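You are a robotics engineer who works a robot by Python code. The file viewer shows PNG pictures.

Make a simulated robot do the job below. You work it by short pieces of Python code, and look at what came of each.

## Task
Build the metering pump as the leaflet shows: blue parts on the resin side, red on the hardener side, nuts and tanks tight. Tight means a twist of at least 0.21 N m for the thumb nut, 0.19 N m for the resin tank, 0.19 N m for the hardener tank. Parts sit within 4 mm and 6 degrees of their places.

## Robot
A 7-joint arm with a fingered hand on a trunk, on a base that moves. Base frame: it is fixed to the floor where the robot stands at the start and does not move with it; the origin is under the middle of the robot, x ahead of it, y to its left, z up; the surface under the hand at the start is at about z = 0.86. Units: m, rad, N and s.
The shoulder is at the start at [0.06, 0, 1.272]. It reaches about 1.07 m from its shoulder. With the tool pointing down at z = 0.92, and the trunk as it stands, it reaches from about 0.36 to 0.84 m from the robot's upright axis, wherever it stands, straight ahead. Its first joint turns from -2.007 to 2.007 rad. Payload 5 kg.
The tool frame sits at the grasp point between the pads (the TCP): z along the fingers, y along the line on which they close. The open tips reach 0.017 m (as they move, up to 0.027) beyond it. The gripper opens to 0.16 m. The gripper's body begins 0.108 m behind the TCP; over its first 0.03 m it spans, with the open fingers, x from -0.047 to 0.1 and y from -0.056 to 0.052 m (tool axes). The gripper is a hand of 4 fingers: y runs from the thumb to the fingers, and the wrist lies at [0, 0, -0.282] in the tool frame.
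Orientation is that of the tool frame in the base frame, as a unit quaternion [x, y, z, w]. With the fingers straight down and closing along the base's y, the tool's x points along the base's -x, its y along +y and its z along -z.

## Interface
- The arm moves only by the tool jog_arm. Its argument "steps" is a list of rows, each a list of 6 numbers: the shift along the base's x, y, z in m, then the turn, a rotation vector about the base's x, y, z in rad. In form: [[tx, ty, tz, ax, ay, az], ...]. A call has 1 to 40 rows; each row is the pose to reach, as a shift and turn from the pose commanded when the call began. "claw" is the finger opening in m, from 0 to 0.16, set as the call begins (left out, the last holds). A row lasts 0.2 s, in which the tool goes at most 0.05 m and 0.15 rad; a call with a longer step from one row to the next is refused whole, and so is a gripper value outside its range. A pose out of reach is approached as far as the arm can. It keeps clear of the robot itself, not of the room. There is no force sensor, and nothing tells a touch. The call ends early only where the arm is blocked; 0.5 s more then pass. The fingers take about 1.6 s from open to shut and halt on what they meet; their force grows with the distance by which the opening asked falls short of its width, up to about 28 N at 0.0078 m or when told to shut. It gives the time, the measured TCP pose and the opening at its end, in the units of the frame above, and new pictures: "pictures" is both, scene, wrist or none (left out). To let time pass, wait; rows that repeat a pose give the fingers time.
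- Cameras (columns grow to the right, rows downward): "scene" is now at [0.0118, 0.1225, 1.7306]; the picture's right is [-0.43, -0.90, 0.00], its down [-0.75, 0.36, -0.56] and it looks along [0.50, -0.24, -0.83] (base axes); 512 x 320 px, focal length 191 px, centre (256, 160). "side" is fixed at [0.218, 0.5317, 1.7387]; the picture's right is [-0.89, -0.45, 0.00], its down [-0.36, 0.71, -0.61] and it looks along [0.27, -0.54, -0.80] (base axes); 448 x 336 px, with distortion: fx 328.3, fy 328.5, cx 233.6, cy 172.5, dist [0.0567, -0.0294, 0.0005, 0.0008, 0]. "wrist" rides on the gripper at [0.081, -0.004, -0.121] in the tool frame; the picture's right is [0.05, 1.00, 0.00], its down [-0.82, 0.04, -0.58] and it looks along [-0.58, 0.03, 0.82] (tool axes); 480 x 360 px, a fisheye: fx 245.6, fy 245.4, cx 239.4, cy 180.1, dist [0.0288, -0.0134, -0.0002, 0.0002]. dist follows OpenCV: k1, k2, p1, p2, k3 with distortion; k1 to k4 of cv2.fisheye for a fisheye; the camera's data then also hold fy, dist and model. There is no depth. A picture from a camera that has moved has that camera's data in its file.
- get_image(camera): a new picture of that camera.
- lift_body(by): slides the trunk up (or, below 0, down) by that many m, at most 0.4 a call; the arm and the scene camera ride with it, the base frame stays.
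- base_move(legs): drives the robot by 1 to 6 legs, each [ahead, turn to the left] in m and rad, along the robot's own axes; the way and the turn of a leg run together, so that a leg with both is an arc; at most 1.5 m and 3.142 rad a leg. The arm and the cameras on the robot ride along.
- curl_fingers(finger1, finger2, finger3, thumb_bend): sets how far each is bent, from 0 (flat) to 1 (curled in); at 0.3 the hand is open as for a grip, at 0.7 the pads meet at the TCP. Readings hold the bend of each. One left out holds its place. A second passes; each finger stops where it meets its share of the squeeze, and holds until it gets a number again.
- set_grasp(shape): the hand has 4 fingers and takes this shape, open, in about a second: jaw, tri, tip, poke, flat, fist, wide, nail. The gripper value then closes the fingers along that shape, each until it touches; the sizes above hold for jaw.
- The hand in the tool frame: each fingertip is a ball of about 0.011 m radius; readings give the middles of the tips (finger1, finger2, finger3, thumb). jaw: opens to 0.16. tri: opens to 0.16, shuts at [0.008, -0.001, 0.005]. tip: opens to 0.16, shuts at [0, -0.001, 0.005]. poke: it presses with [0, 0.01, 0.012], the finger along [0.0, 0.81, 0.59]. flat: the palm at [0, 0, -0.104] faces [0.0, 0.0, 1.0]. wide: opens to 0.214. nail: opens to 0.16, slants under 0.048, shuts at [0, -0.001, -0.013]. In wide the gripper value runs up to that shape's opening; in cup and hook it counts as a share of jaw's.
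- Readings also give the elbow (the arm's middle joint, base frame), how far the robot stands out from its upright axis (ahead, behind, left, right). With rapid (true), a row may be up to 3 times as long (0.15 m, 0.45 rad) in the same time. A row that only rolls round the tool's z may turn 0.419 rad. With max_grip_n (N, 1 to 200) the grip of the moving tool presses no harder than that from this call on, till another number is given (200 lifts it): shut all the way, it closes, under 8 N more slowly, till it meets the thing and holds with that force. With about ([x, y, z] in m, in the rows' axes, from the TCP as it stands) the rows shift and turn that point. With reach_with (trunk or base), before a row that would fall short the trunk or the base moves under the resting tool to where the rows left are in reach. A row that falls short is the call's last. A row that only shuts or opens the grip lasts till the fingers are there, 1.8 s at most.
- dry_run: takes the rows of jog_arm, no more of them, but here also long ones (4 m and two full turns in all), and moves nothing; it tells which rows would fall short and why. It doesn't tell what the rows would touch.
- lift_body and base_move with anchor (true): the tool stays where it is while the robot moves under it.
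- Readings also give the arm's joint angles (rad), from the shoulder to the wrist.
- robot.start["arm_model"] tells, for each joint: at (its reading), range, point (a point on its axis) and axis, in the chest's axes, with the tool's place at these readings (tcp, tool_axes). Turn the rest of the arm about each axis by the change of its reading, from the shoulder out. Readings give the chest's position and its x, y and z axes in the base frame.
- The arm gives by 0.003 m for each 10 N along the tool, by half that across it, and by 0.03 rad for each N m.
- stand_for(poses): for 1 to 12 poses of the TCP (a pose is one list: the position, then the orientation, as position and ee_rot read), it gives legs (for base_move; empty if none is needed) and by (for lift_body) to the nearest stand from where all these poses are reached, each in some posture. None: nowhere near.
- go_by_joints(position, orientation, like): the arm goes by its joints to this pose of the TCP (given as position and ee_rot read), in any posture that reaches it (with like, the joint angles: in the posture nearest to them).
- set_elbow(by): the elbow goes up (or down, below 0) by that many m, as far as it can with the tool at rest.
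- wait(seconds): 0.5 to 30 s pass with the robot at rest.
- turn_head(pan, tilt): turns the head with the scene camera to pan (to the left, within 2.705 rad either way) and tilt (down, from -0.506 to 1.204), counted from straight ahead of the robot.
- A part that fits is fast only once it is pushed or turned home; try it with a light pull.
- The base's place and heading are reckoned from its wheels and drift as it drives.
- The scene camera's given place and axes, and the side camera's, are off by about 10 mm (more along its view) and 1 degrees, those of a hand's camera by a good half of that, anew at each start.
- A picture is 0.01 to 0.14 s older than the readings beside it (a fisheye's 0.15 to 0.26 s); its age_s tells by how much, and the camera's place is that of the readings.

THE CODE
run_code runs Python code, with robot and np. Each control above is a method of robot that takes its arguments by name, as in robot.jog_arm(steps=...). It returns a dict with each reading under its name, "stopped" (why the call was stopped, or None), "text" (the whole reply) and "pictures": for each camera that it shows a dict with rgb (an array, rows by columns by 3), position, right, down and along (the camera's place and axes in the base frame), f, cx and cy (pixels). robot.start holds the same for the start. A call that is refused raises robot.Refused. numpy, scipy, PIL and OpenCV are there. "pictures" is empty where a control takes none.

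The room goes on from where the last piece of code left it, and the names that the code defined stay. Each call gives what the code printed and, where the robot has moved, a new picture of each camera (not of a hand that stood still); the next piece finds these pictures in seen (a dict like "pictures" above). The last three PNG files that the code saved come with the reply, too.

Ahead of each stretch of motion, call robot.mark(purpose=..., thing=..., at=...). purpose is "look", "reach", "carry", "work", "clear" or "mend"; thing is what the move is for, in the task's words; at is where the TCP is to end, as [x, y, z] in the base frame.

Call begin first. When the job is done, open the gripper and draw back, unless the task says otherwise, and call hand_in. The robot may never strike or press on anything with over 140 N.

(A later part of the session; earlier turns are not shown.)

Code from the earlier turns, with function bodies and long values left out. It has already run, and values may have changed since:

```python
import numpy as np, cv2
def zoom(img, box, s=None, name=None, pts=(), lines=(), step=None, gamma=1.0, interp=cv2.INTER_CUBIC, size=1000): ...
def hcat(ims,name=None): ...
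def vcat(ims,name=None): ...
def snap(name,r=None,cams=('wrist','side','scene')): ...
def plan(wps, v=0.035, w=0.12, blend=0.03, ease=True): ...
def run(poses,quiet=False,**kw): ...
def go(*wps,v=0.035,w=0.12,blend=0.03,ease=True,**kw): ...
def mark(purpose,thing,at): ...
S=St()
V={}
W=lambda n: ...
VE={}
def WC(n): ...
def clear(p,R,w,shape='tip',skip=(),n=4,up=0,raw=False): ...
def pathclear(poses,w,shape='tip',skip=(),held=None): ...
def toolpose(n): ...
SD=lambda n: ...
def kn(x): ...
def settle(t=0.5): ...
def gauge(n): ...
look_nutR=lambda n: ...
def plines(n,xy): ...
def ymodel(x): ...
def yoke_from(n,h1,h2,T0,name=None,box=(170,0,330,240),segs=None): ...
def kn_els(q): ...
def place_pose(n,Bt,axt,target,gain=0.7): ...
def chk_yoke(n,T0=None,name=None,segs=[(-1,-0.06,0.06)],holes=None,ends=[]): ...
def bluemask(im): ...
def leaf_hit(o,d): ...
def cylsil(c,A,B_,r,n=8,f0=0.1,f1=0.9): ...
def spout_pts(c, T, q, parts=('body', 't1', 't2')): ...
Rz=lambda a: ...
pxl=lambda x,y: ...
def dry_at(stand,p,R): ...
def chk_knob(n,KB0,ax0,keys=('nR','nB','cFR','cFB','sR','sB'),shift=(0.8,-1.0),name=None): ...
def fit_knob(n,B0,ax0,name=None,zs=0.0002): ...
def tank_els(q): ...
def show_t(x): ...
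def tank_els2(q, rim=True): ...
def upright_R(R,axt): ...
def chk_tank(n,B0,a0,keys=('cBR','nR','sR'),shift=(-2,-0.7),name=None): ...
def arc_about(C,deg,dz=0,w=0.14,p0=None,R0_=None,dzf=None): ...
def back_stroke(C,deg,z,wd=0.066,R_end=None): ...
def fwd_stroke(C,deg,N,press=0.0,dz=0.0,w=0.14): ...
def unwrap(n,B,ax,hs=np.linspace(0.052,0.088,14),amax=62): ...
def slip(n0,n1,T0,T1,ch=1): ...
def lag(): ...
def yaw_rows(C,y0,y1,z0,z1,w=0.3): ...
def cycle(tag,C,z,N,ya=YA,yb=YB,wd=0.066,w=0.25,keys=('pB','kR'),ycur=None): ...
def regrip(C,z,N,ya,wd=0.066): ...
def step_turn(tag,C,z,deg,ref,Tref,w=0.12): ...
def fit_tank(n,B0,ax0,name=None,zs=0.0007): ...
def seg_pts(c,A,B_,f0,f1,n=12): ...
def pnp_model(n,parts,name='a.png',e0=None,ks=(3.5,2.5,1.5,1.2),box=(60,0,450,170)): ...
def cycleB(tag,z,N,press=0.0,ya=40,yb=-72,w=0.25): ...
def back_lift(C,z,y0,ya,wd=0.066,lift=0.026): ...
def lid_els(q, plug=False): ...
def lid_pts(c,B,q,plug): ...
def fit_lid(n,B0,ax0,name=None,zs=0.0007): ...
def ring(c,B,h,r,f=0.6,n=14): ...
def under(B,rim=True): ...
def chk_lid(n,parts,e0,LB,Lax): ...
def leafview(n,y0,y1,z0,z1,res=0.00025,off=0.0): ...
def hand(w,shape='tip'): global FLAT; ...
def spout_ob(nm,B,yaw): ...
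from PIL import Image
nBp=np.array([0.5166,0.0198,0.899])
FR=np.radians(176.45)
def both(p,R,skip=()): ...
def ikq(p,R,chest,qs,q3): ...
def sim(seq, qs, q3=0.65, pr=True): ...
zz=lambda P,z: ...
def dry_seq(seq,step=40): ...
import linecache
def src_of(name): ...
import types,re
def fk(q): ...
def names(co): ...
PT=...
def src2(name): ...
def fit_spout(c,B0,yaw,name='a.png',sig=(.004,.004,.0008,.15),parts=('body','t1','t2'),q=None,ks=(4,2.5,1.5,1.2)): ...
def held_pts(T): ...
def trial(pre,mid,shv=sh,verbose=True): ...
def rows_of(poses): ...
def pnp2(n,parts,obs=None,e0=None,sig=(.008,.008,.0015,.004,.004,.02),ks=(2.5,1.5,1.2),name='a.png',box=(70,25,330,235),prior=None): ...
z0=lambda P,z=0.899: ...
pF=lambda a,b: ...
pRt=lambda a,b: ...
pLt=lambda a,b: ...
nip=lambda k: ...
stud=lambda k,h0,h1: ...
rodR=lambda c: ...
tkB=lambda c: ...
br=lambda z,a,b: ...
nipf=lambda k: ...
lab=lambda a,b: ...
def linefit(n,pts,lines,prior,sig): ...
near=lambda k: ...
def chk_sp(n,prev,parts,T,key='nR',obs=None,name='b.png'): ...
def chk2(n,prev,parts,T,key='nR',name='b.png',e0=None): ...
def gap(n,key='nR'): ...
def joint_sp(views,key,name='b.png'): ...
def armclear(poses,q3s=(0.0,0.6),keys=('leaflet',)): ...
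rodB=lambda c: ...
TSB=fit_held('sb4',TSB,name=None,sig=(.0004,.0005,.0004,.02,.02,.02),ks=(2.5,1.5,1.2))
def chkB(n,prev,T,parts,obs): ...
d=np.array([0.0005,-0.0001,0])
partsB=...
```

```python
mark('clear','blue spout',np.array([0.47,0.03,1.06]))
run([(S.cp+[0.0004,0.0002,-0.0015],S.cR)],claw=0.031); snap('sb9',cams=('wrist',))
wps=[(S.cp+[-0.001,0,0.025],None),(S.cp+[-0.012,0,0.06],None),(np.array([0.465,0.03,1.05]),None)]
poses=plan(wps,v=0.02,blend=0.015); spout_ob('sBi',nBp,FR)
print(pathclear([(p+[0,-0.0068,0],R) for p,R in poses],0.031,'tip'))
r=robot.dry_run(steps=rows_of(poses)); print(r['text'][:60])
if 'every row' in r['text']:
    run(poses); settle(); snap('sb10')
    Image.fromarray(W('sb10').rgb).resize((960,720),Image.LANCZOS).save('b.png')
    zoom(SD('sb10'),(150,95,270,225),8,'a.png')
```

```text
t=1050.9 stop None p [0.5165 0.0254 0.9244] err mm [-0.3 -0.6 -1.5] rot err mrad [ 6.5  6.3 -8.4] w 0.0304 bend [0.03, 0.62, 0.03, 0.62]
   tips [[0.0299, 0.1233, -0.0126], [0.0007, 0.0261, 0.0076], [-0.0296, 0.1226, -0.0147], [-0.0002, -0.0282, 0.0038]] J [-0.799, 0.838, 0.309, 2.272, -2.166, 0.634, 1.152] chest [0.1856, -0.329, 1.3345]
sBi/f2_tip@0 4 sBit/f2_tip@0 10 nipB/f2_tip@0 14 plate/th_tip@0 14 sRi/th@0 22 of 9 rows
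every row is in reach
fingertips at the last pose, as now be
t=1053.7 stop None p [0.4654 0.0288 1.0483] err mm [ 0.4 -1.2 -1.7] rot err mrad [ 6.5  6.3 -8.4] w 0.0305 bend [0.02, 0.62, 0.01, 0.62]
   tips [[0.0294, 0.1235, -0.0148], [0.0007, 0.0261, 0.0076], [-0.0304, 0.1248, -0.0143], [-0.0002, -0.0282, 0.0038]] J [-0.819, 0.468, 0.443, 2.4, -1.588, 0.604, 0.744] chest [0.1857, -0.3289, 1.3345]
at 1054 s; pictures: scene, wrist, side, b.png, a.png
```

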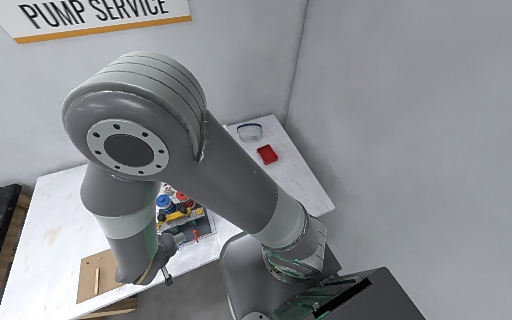

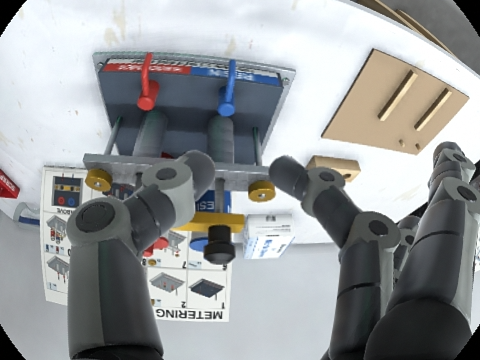

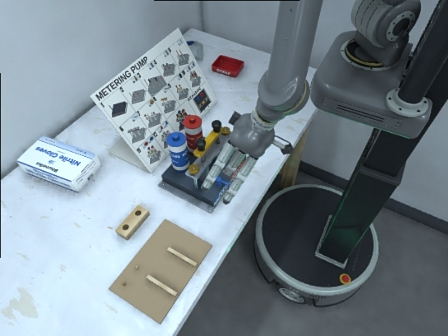

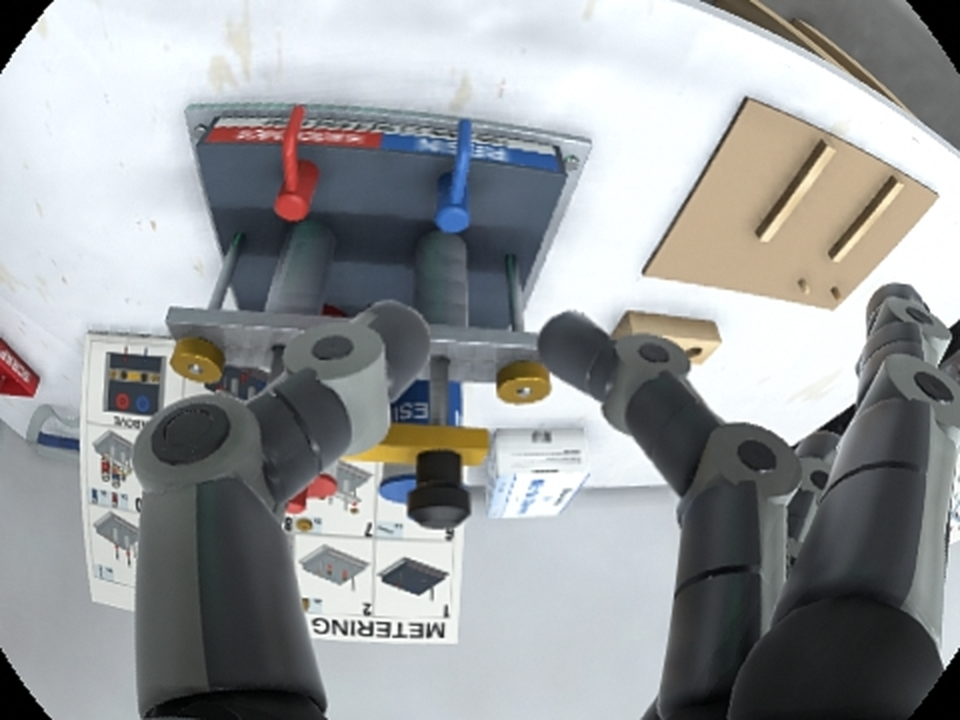

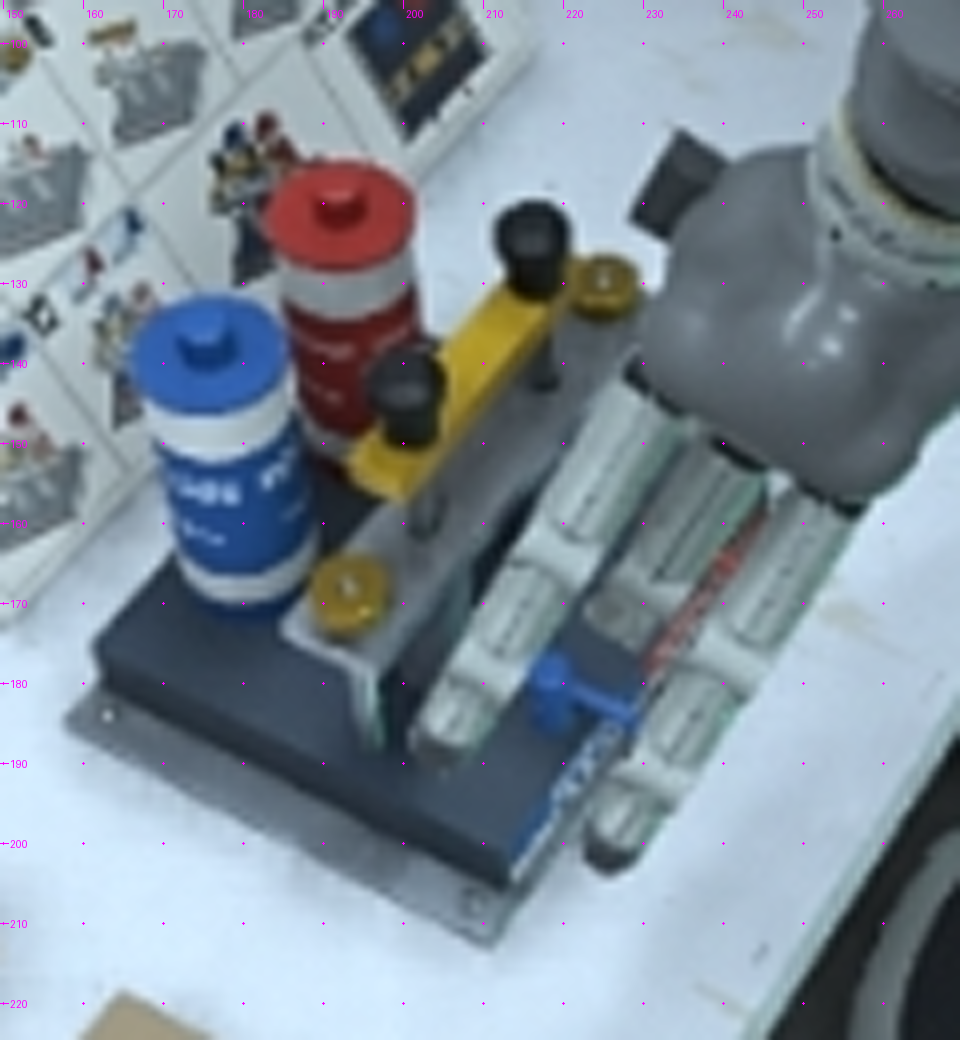

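```python
pB9=[lab(0.08,0.2),lab(0.33,0.48),lab(0.53,0.72),lab(0.86,0.94),pRt(0.02,0.2),pLt(0.02,0.15),br(0.975,0.02,0.12),br(0.975,0.9,0.98),br(0.975,0.58,0.64),rodB]
e0=VE['sb5'].copy(); pnp2('sb9',pB9,obs={'cFR':(24.3,118),'cFB':(336.4,140.6)},e0=e0,prior=e0,sig=(.0015,.0015,.001,.003,.002,.003),name=None,ks=(3,2,1.5,1.2))
obs={'cFR':(98,72.5),'cFB':(283,87),'sR':(98,182),'sB':(262,195)}
e=linefit('sb10',[(PT[k_],u) for k_,u in obs.items()],[],e0,np.array([.002,.002,.0015,.004,.004,.004]))
pnp2('sb10',[pRt(0.02,0.4),pLt(0.02,0.35),lab(0.06,0.2),lab(0.35,0.48),lab(0.88,0.95),br(0.975,0.02,0.28)],obs=obs,e0=e,prior=e0,sig=(.002,.002,.0015,.004,.004,.004),name=None,ks=(1.5,1.2))
x=joint_sp(['sb9','sb10'],'nB','a.png'); x=joint_sp(['sb9','sb10'],'nR','b.png')
first=robot.start['pictures']['side']['rgb']
hcat([Image.fromarray(i).resize((896,672),Image.LANCZOS) for i in(first,SD('sb10'))],'c.png')
```

```text
pnp sb9 [  0.2  -5.2   0.6   0.5 -21.4  -7.9] sd [0.1 0.1 0.1 1.  5.6 1.6] res [0.04, 0.09, 0.2, 0.12, 0.48, 0.04, 0.3, 0.18, 0.33, 0.41]
  true tcp [0.5168 0.0193 0.925 ] true-cmd [-0.  -6.7 -0.9] rot [  5.6 -13.  -14.9]
[-0.8 -4.6  2.4  0.3 -2.8 -8.4] [ 0.1 -1.   0.  -0.1  0.5  1.2 -0.6 -0.1]
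pnp sb10 [ 1.5 -5.6 -0.2  4.  -2.7  1.5] sd [0.7 0.9 0.6 3.5 4.3 3.4] res [0.41, 0.15, 0.57, 0.87, 0.19, 0.3]
  true tcp [0.4669 0.0226 1.0483] true-cmd [ 1.9 -7.4 -1.7] rot [ 8.9  5.5 -5.7]
offset mm [ 1.4 -0.6  0. ] yaw 176.5 tilt deg [-1.   0.2] r,h [ 8.8 31.2] sd [ 0.4  0.1  0.4  3.3  4.9 10.4  0.1  0.3] res 0.34
offset mm [ 1.  -0.5  0.9] yaw 175.7 tilt deg [0.5 0.4] r,h [ 9.  30.8] sd [0.3 0.2 0.2 4.  5.5 6.7 0.1 0.2] res 0.44
at 1054 s; pictures: a.png, b.png, c.png
```

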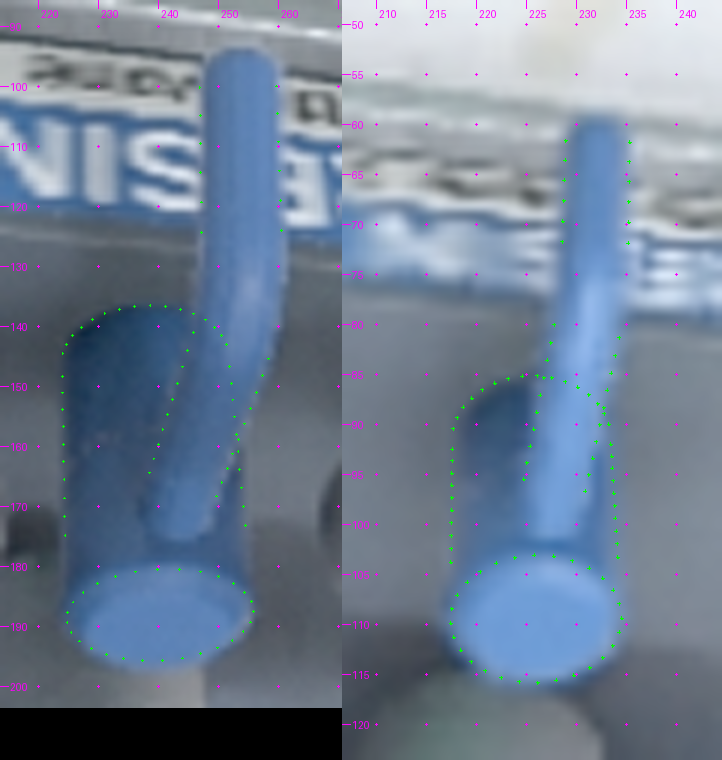

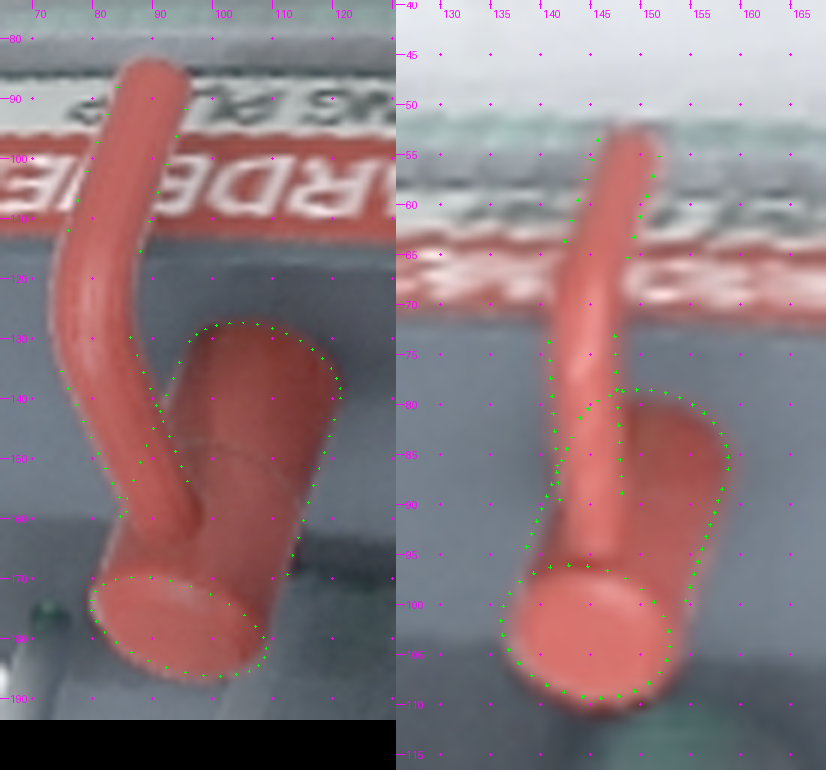

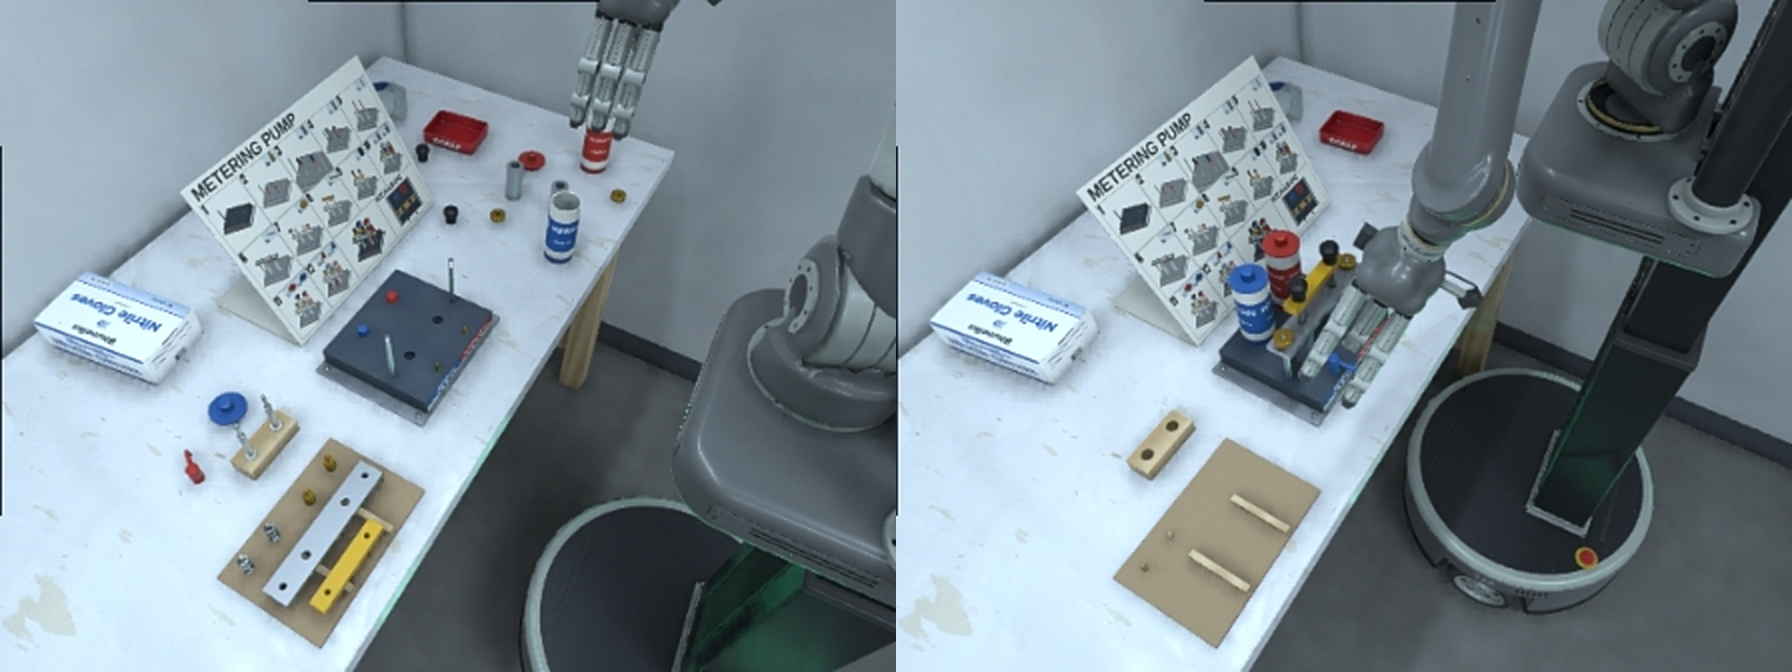

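```python
for n in V:
    if re.match(r'^l[rb]\d',n):
        v=V[n]; t=toolpose(n)[0][2] if n in VE else np.nan
        print(n,'cmd z %.4f'%v['cp'][2],'err z %.1f'%((v['p'][2]-v['cp'][2])*1000),'true-cmd %.1f'%((t-v['cp'][2])*1000),'w',v['r'].get('width'))
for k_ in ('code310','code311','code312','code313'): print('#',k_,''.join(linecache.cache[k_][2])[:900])
hcat([zoom(WC('sr6'),(170,300,325,355),7,gamma=0.8,step=0)],'a.png'); 
vcat([zoom(WC('sr14'),(165,280,320,335),7,gamma=0.8,step=0),zoom(WC('sb5'),(160,310,315,359),7,gamma=0.8,step=0)],'b.png')
```

```text
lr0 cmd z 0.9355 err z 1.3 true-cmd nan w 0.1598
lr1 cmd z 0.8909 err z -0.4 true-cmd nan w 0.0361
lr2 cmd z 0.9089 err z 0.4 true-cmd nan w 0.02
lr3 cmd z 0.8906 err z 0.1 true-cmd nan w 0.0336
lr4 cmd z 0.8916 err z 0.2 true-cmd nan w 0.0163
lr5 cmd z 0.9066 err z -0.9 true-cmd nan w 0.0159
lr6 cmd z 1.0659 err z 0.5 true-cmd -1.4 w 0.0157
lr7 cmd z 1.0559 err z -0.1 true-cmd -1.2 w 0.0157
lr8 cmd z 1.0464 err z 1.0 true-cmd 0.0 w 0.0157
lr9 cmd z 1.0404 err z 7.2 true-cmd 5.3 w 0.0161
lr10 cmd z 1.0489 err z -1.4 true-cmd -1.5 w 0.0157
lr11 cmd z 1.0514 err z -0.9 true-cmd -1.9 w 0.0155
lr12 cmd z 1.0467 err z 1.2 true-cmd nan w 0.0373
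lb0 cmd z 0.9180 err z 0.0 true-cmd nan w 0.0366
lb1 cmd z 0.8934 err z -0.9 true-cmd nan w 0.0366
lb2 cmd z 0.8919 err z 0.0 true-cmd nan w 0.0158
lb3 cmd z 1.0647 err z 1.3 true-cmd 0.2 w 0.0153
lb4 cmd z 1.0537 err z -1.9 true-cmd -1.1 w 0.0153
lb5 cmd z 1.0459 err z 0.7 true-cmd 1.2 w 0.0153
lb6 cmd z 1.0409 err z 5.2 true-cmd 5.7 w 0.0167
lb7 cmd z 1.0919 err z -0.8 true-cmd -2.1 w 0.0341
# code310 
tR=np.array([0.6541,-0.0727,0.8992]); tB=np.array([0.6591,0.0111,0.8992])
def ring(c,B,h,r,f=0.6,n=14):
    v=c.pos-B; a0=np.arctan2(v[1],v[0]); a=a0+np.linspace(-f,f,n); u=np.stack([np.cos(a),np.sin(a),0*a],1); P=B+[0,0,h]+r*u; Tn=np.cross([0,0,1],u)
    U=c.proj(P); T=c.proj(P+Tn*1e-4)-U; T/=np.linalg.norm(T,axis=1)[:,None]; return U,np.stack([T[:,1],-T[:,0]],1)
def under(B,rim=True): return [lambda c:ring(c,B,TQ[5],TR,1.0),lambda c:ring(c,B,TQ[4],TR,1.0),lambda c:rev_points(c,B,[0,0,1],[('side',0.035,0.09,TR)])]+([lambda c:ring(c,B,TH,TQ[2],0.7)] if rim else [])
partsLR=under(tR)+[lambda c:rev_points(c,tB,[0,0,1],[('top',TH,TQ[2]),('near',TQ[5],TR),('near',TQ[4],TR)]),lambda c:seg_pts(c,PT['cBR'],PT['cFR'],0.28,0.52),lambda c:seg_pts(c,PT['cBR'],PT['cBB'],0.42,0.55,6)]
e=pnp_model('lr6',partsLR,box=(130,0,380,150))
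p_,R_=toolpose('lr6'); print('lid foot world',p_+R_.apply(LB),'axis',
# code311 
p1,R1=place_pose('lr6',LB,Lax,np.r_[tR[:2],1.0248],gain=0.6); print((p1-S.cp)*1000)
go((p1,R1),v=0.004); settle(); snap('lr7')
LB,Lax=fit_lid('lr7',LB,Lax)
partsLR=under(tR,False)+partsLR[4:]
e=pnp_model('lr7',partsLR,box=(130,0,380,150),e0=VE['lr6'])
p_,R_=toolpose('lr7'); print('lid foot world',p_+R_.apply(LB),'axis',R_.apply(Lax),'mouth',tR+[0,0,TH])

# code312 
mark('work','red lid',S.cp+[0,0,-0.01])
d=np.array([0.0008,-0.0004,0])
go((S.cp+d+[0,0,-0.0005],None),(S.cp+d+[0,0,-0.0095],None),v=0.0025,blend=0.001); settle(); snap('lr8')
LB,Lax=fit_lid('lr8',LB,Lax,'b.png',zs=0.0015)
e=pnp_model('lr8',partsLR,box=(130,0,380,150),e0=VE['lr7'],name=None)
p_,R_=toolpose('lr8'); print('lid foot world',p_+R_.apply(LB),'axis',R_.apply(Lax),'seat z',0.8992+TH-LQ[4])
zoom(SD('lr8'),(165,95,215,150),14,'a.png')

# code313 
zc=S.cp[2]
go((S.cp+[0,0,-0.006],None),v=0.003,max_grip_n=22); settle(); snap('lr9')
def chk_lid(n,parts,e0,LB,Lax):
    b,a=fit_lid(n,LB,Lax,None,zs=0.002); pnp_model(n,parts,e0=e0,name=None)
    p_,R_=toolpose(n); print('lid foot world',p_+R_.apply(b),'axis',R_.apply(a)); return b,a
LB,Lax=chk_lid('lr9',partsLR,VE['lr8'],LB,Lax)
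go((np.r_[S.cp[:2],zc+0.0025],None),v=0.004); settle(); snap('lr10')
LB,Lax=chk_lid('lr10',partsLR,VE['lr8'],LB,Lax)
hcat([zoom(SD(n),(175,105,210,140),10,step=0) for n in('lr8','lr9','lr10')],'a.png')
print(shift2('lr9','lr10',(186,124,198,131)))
at 1054 s; pictures: a.png, b.png
```

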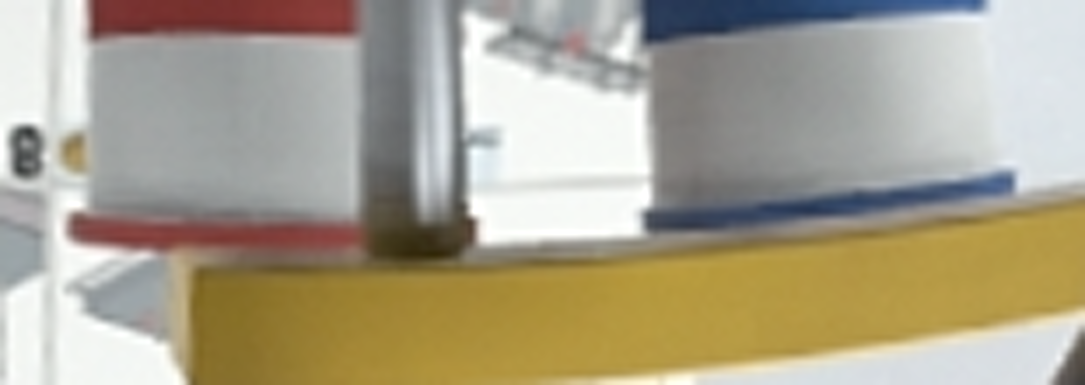

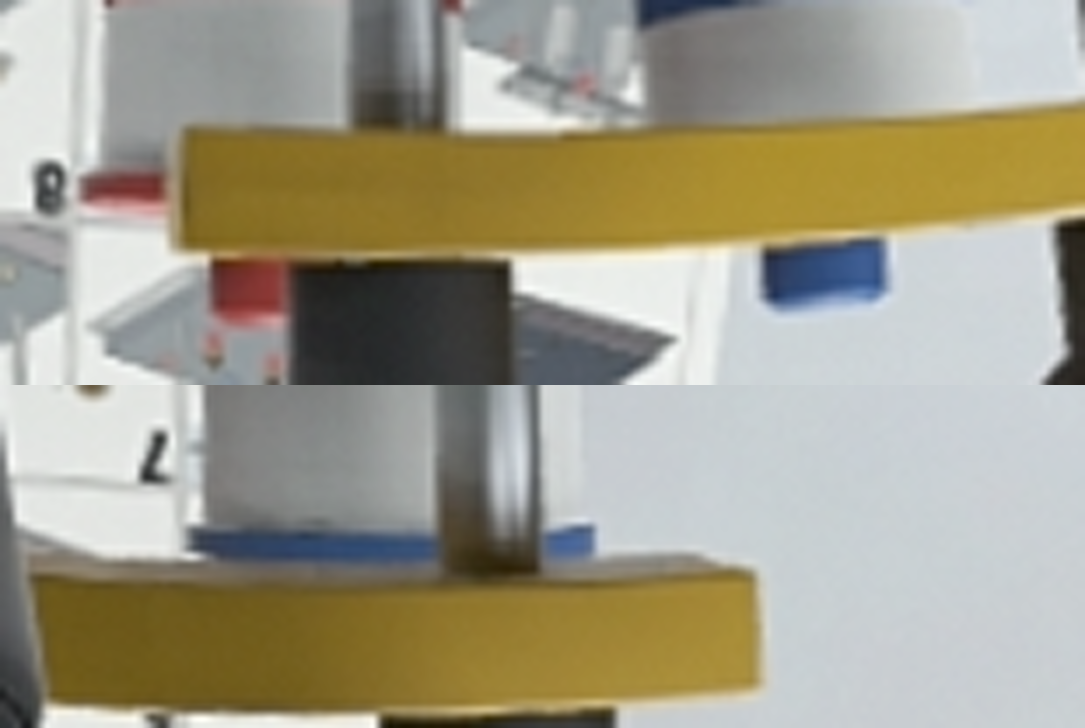

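```python
pe=np.array([0.435,0.14,1.11])
poses=plan([(pe,None)],v=0.03); print(pathclear([(p+[0,-0.007,0],R) for p,R in poses],0.09,'tip'),'| end',clear(pe,S.cR,0.09,'tip',n=3))
r=robot.dry_run(steps=rows_of(poses)); print(r['text'][:80])
if 'every row' in r['text']:
    mark('clear','metering pump',pe)
    run(poses,claw=0.09); settle(); snap('end')
    Image.fromarray(W('end').rgb).resize((960,720),Image.LANCZOS).save('b.png')
    zoom(SD('end'),(150,95,270,225),8,'a.png',step=0)
```

```text
yoke/th_tip@0 71 knobR/th_tip@0 74 knobRt/th_tip@0 77 knobB/th_tip@1 80 knobBt/th_tip@1 84 of 7 rows | end knobB/th_tip 121 knobBt/th_tip 123 yoke/th_tip 128
every row is in reach
fingertips at the last pose, as now bent (base frame): [[0
t=1055.9 stop None p [0.436  0.1395 1.1088] err mm [ 1.  -0.5 -1.2] rot err mrad [  2.9   6.2 -11.1] w 0.0895 bend [0.02, 0.48, 0.01, 0.48]
   tips [[0.0294, 0.1235, -0.0148], [-0.0001, 0.0553, 0.0063], [-0.0304, 0.1248, -0.0143], [0.0, -0.0572, 0.0043]] J [-0.88, 0.497, 0.576, 2.101, -1.258, 0.864, 0.335] chest [0.1856, -0.3287, 1.3345]
at 1056 s; pictures: scene, wrist, side, b.png, a.png
```

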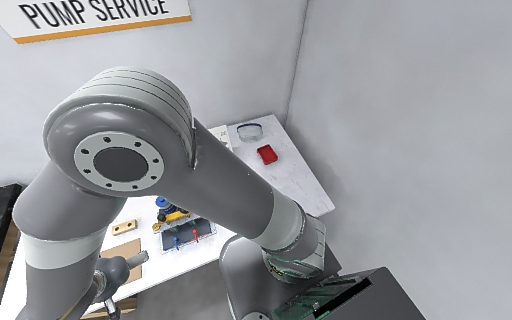

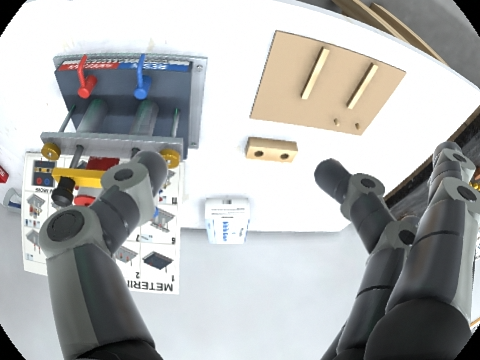

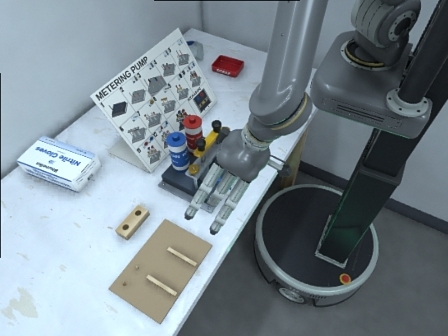

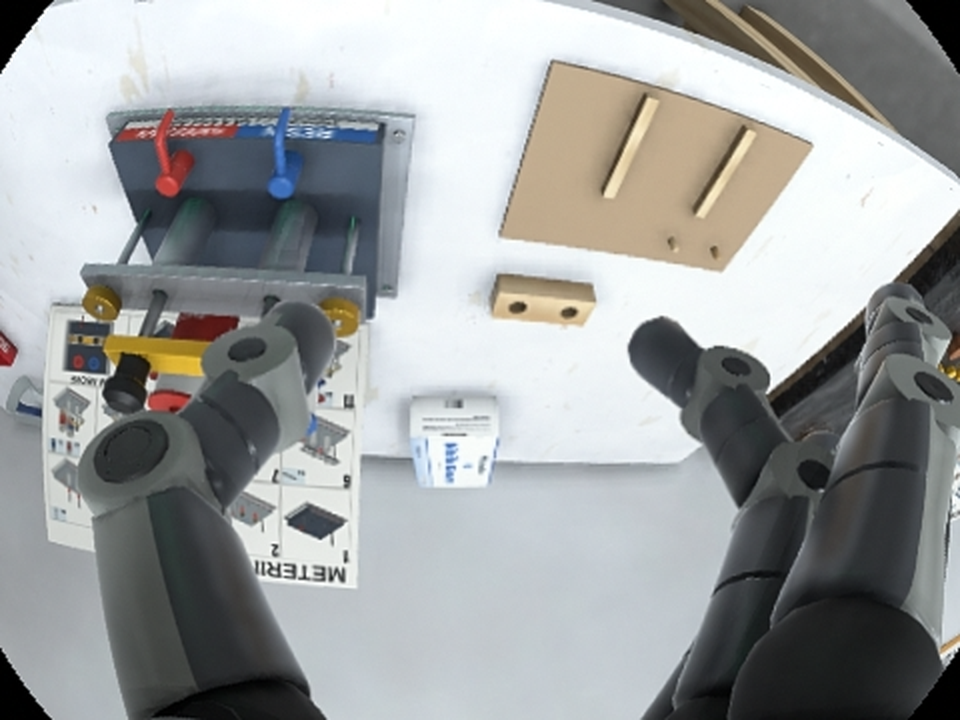

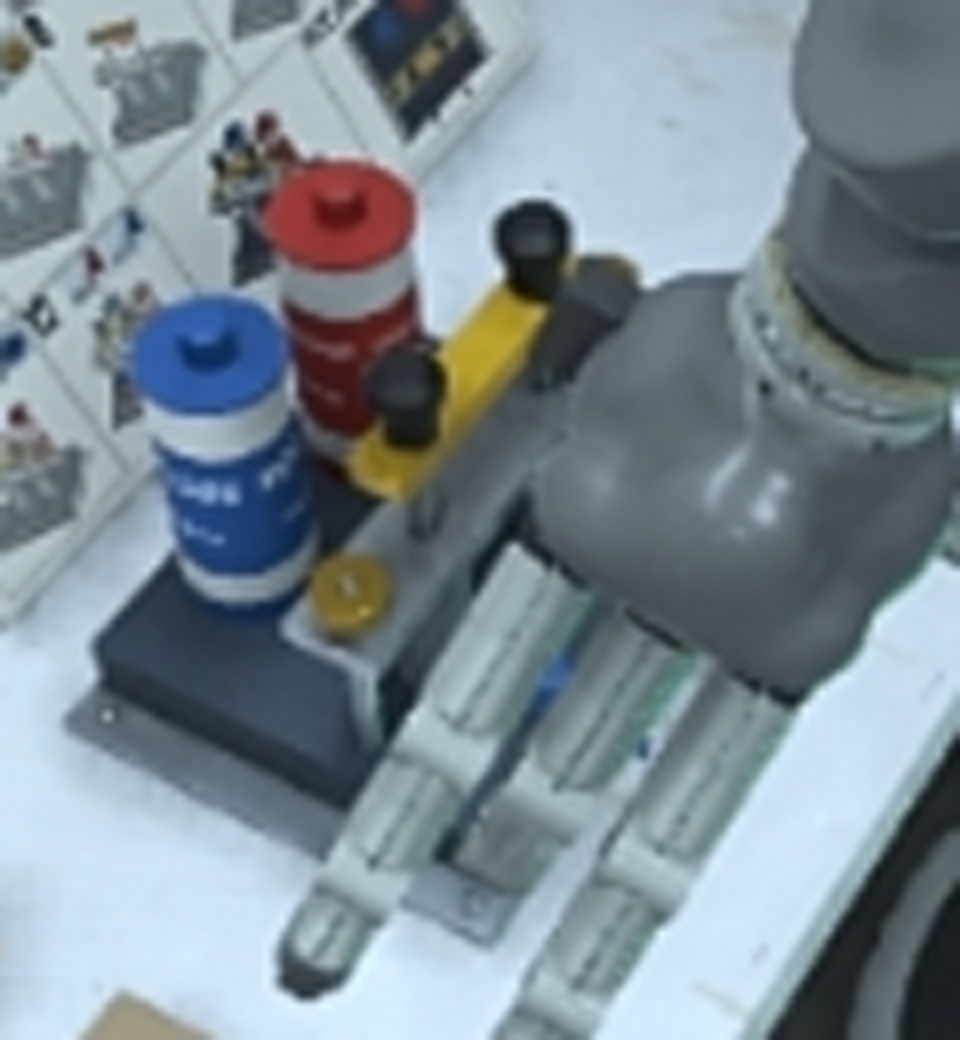

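Request:
hand_in()

```text
Handed in.
```

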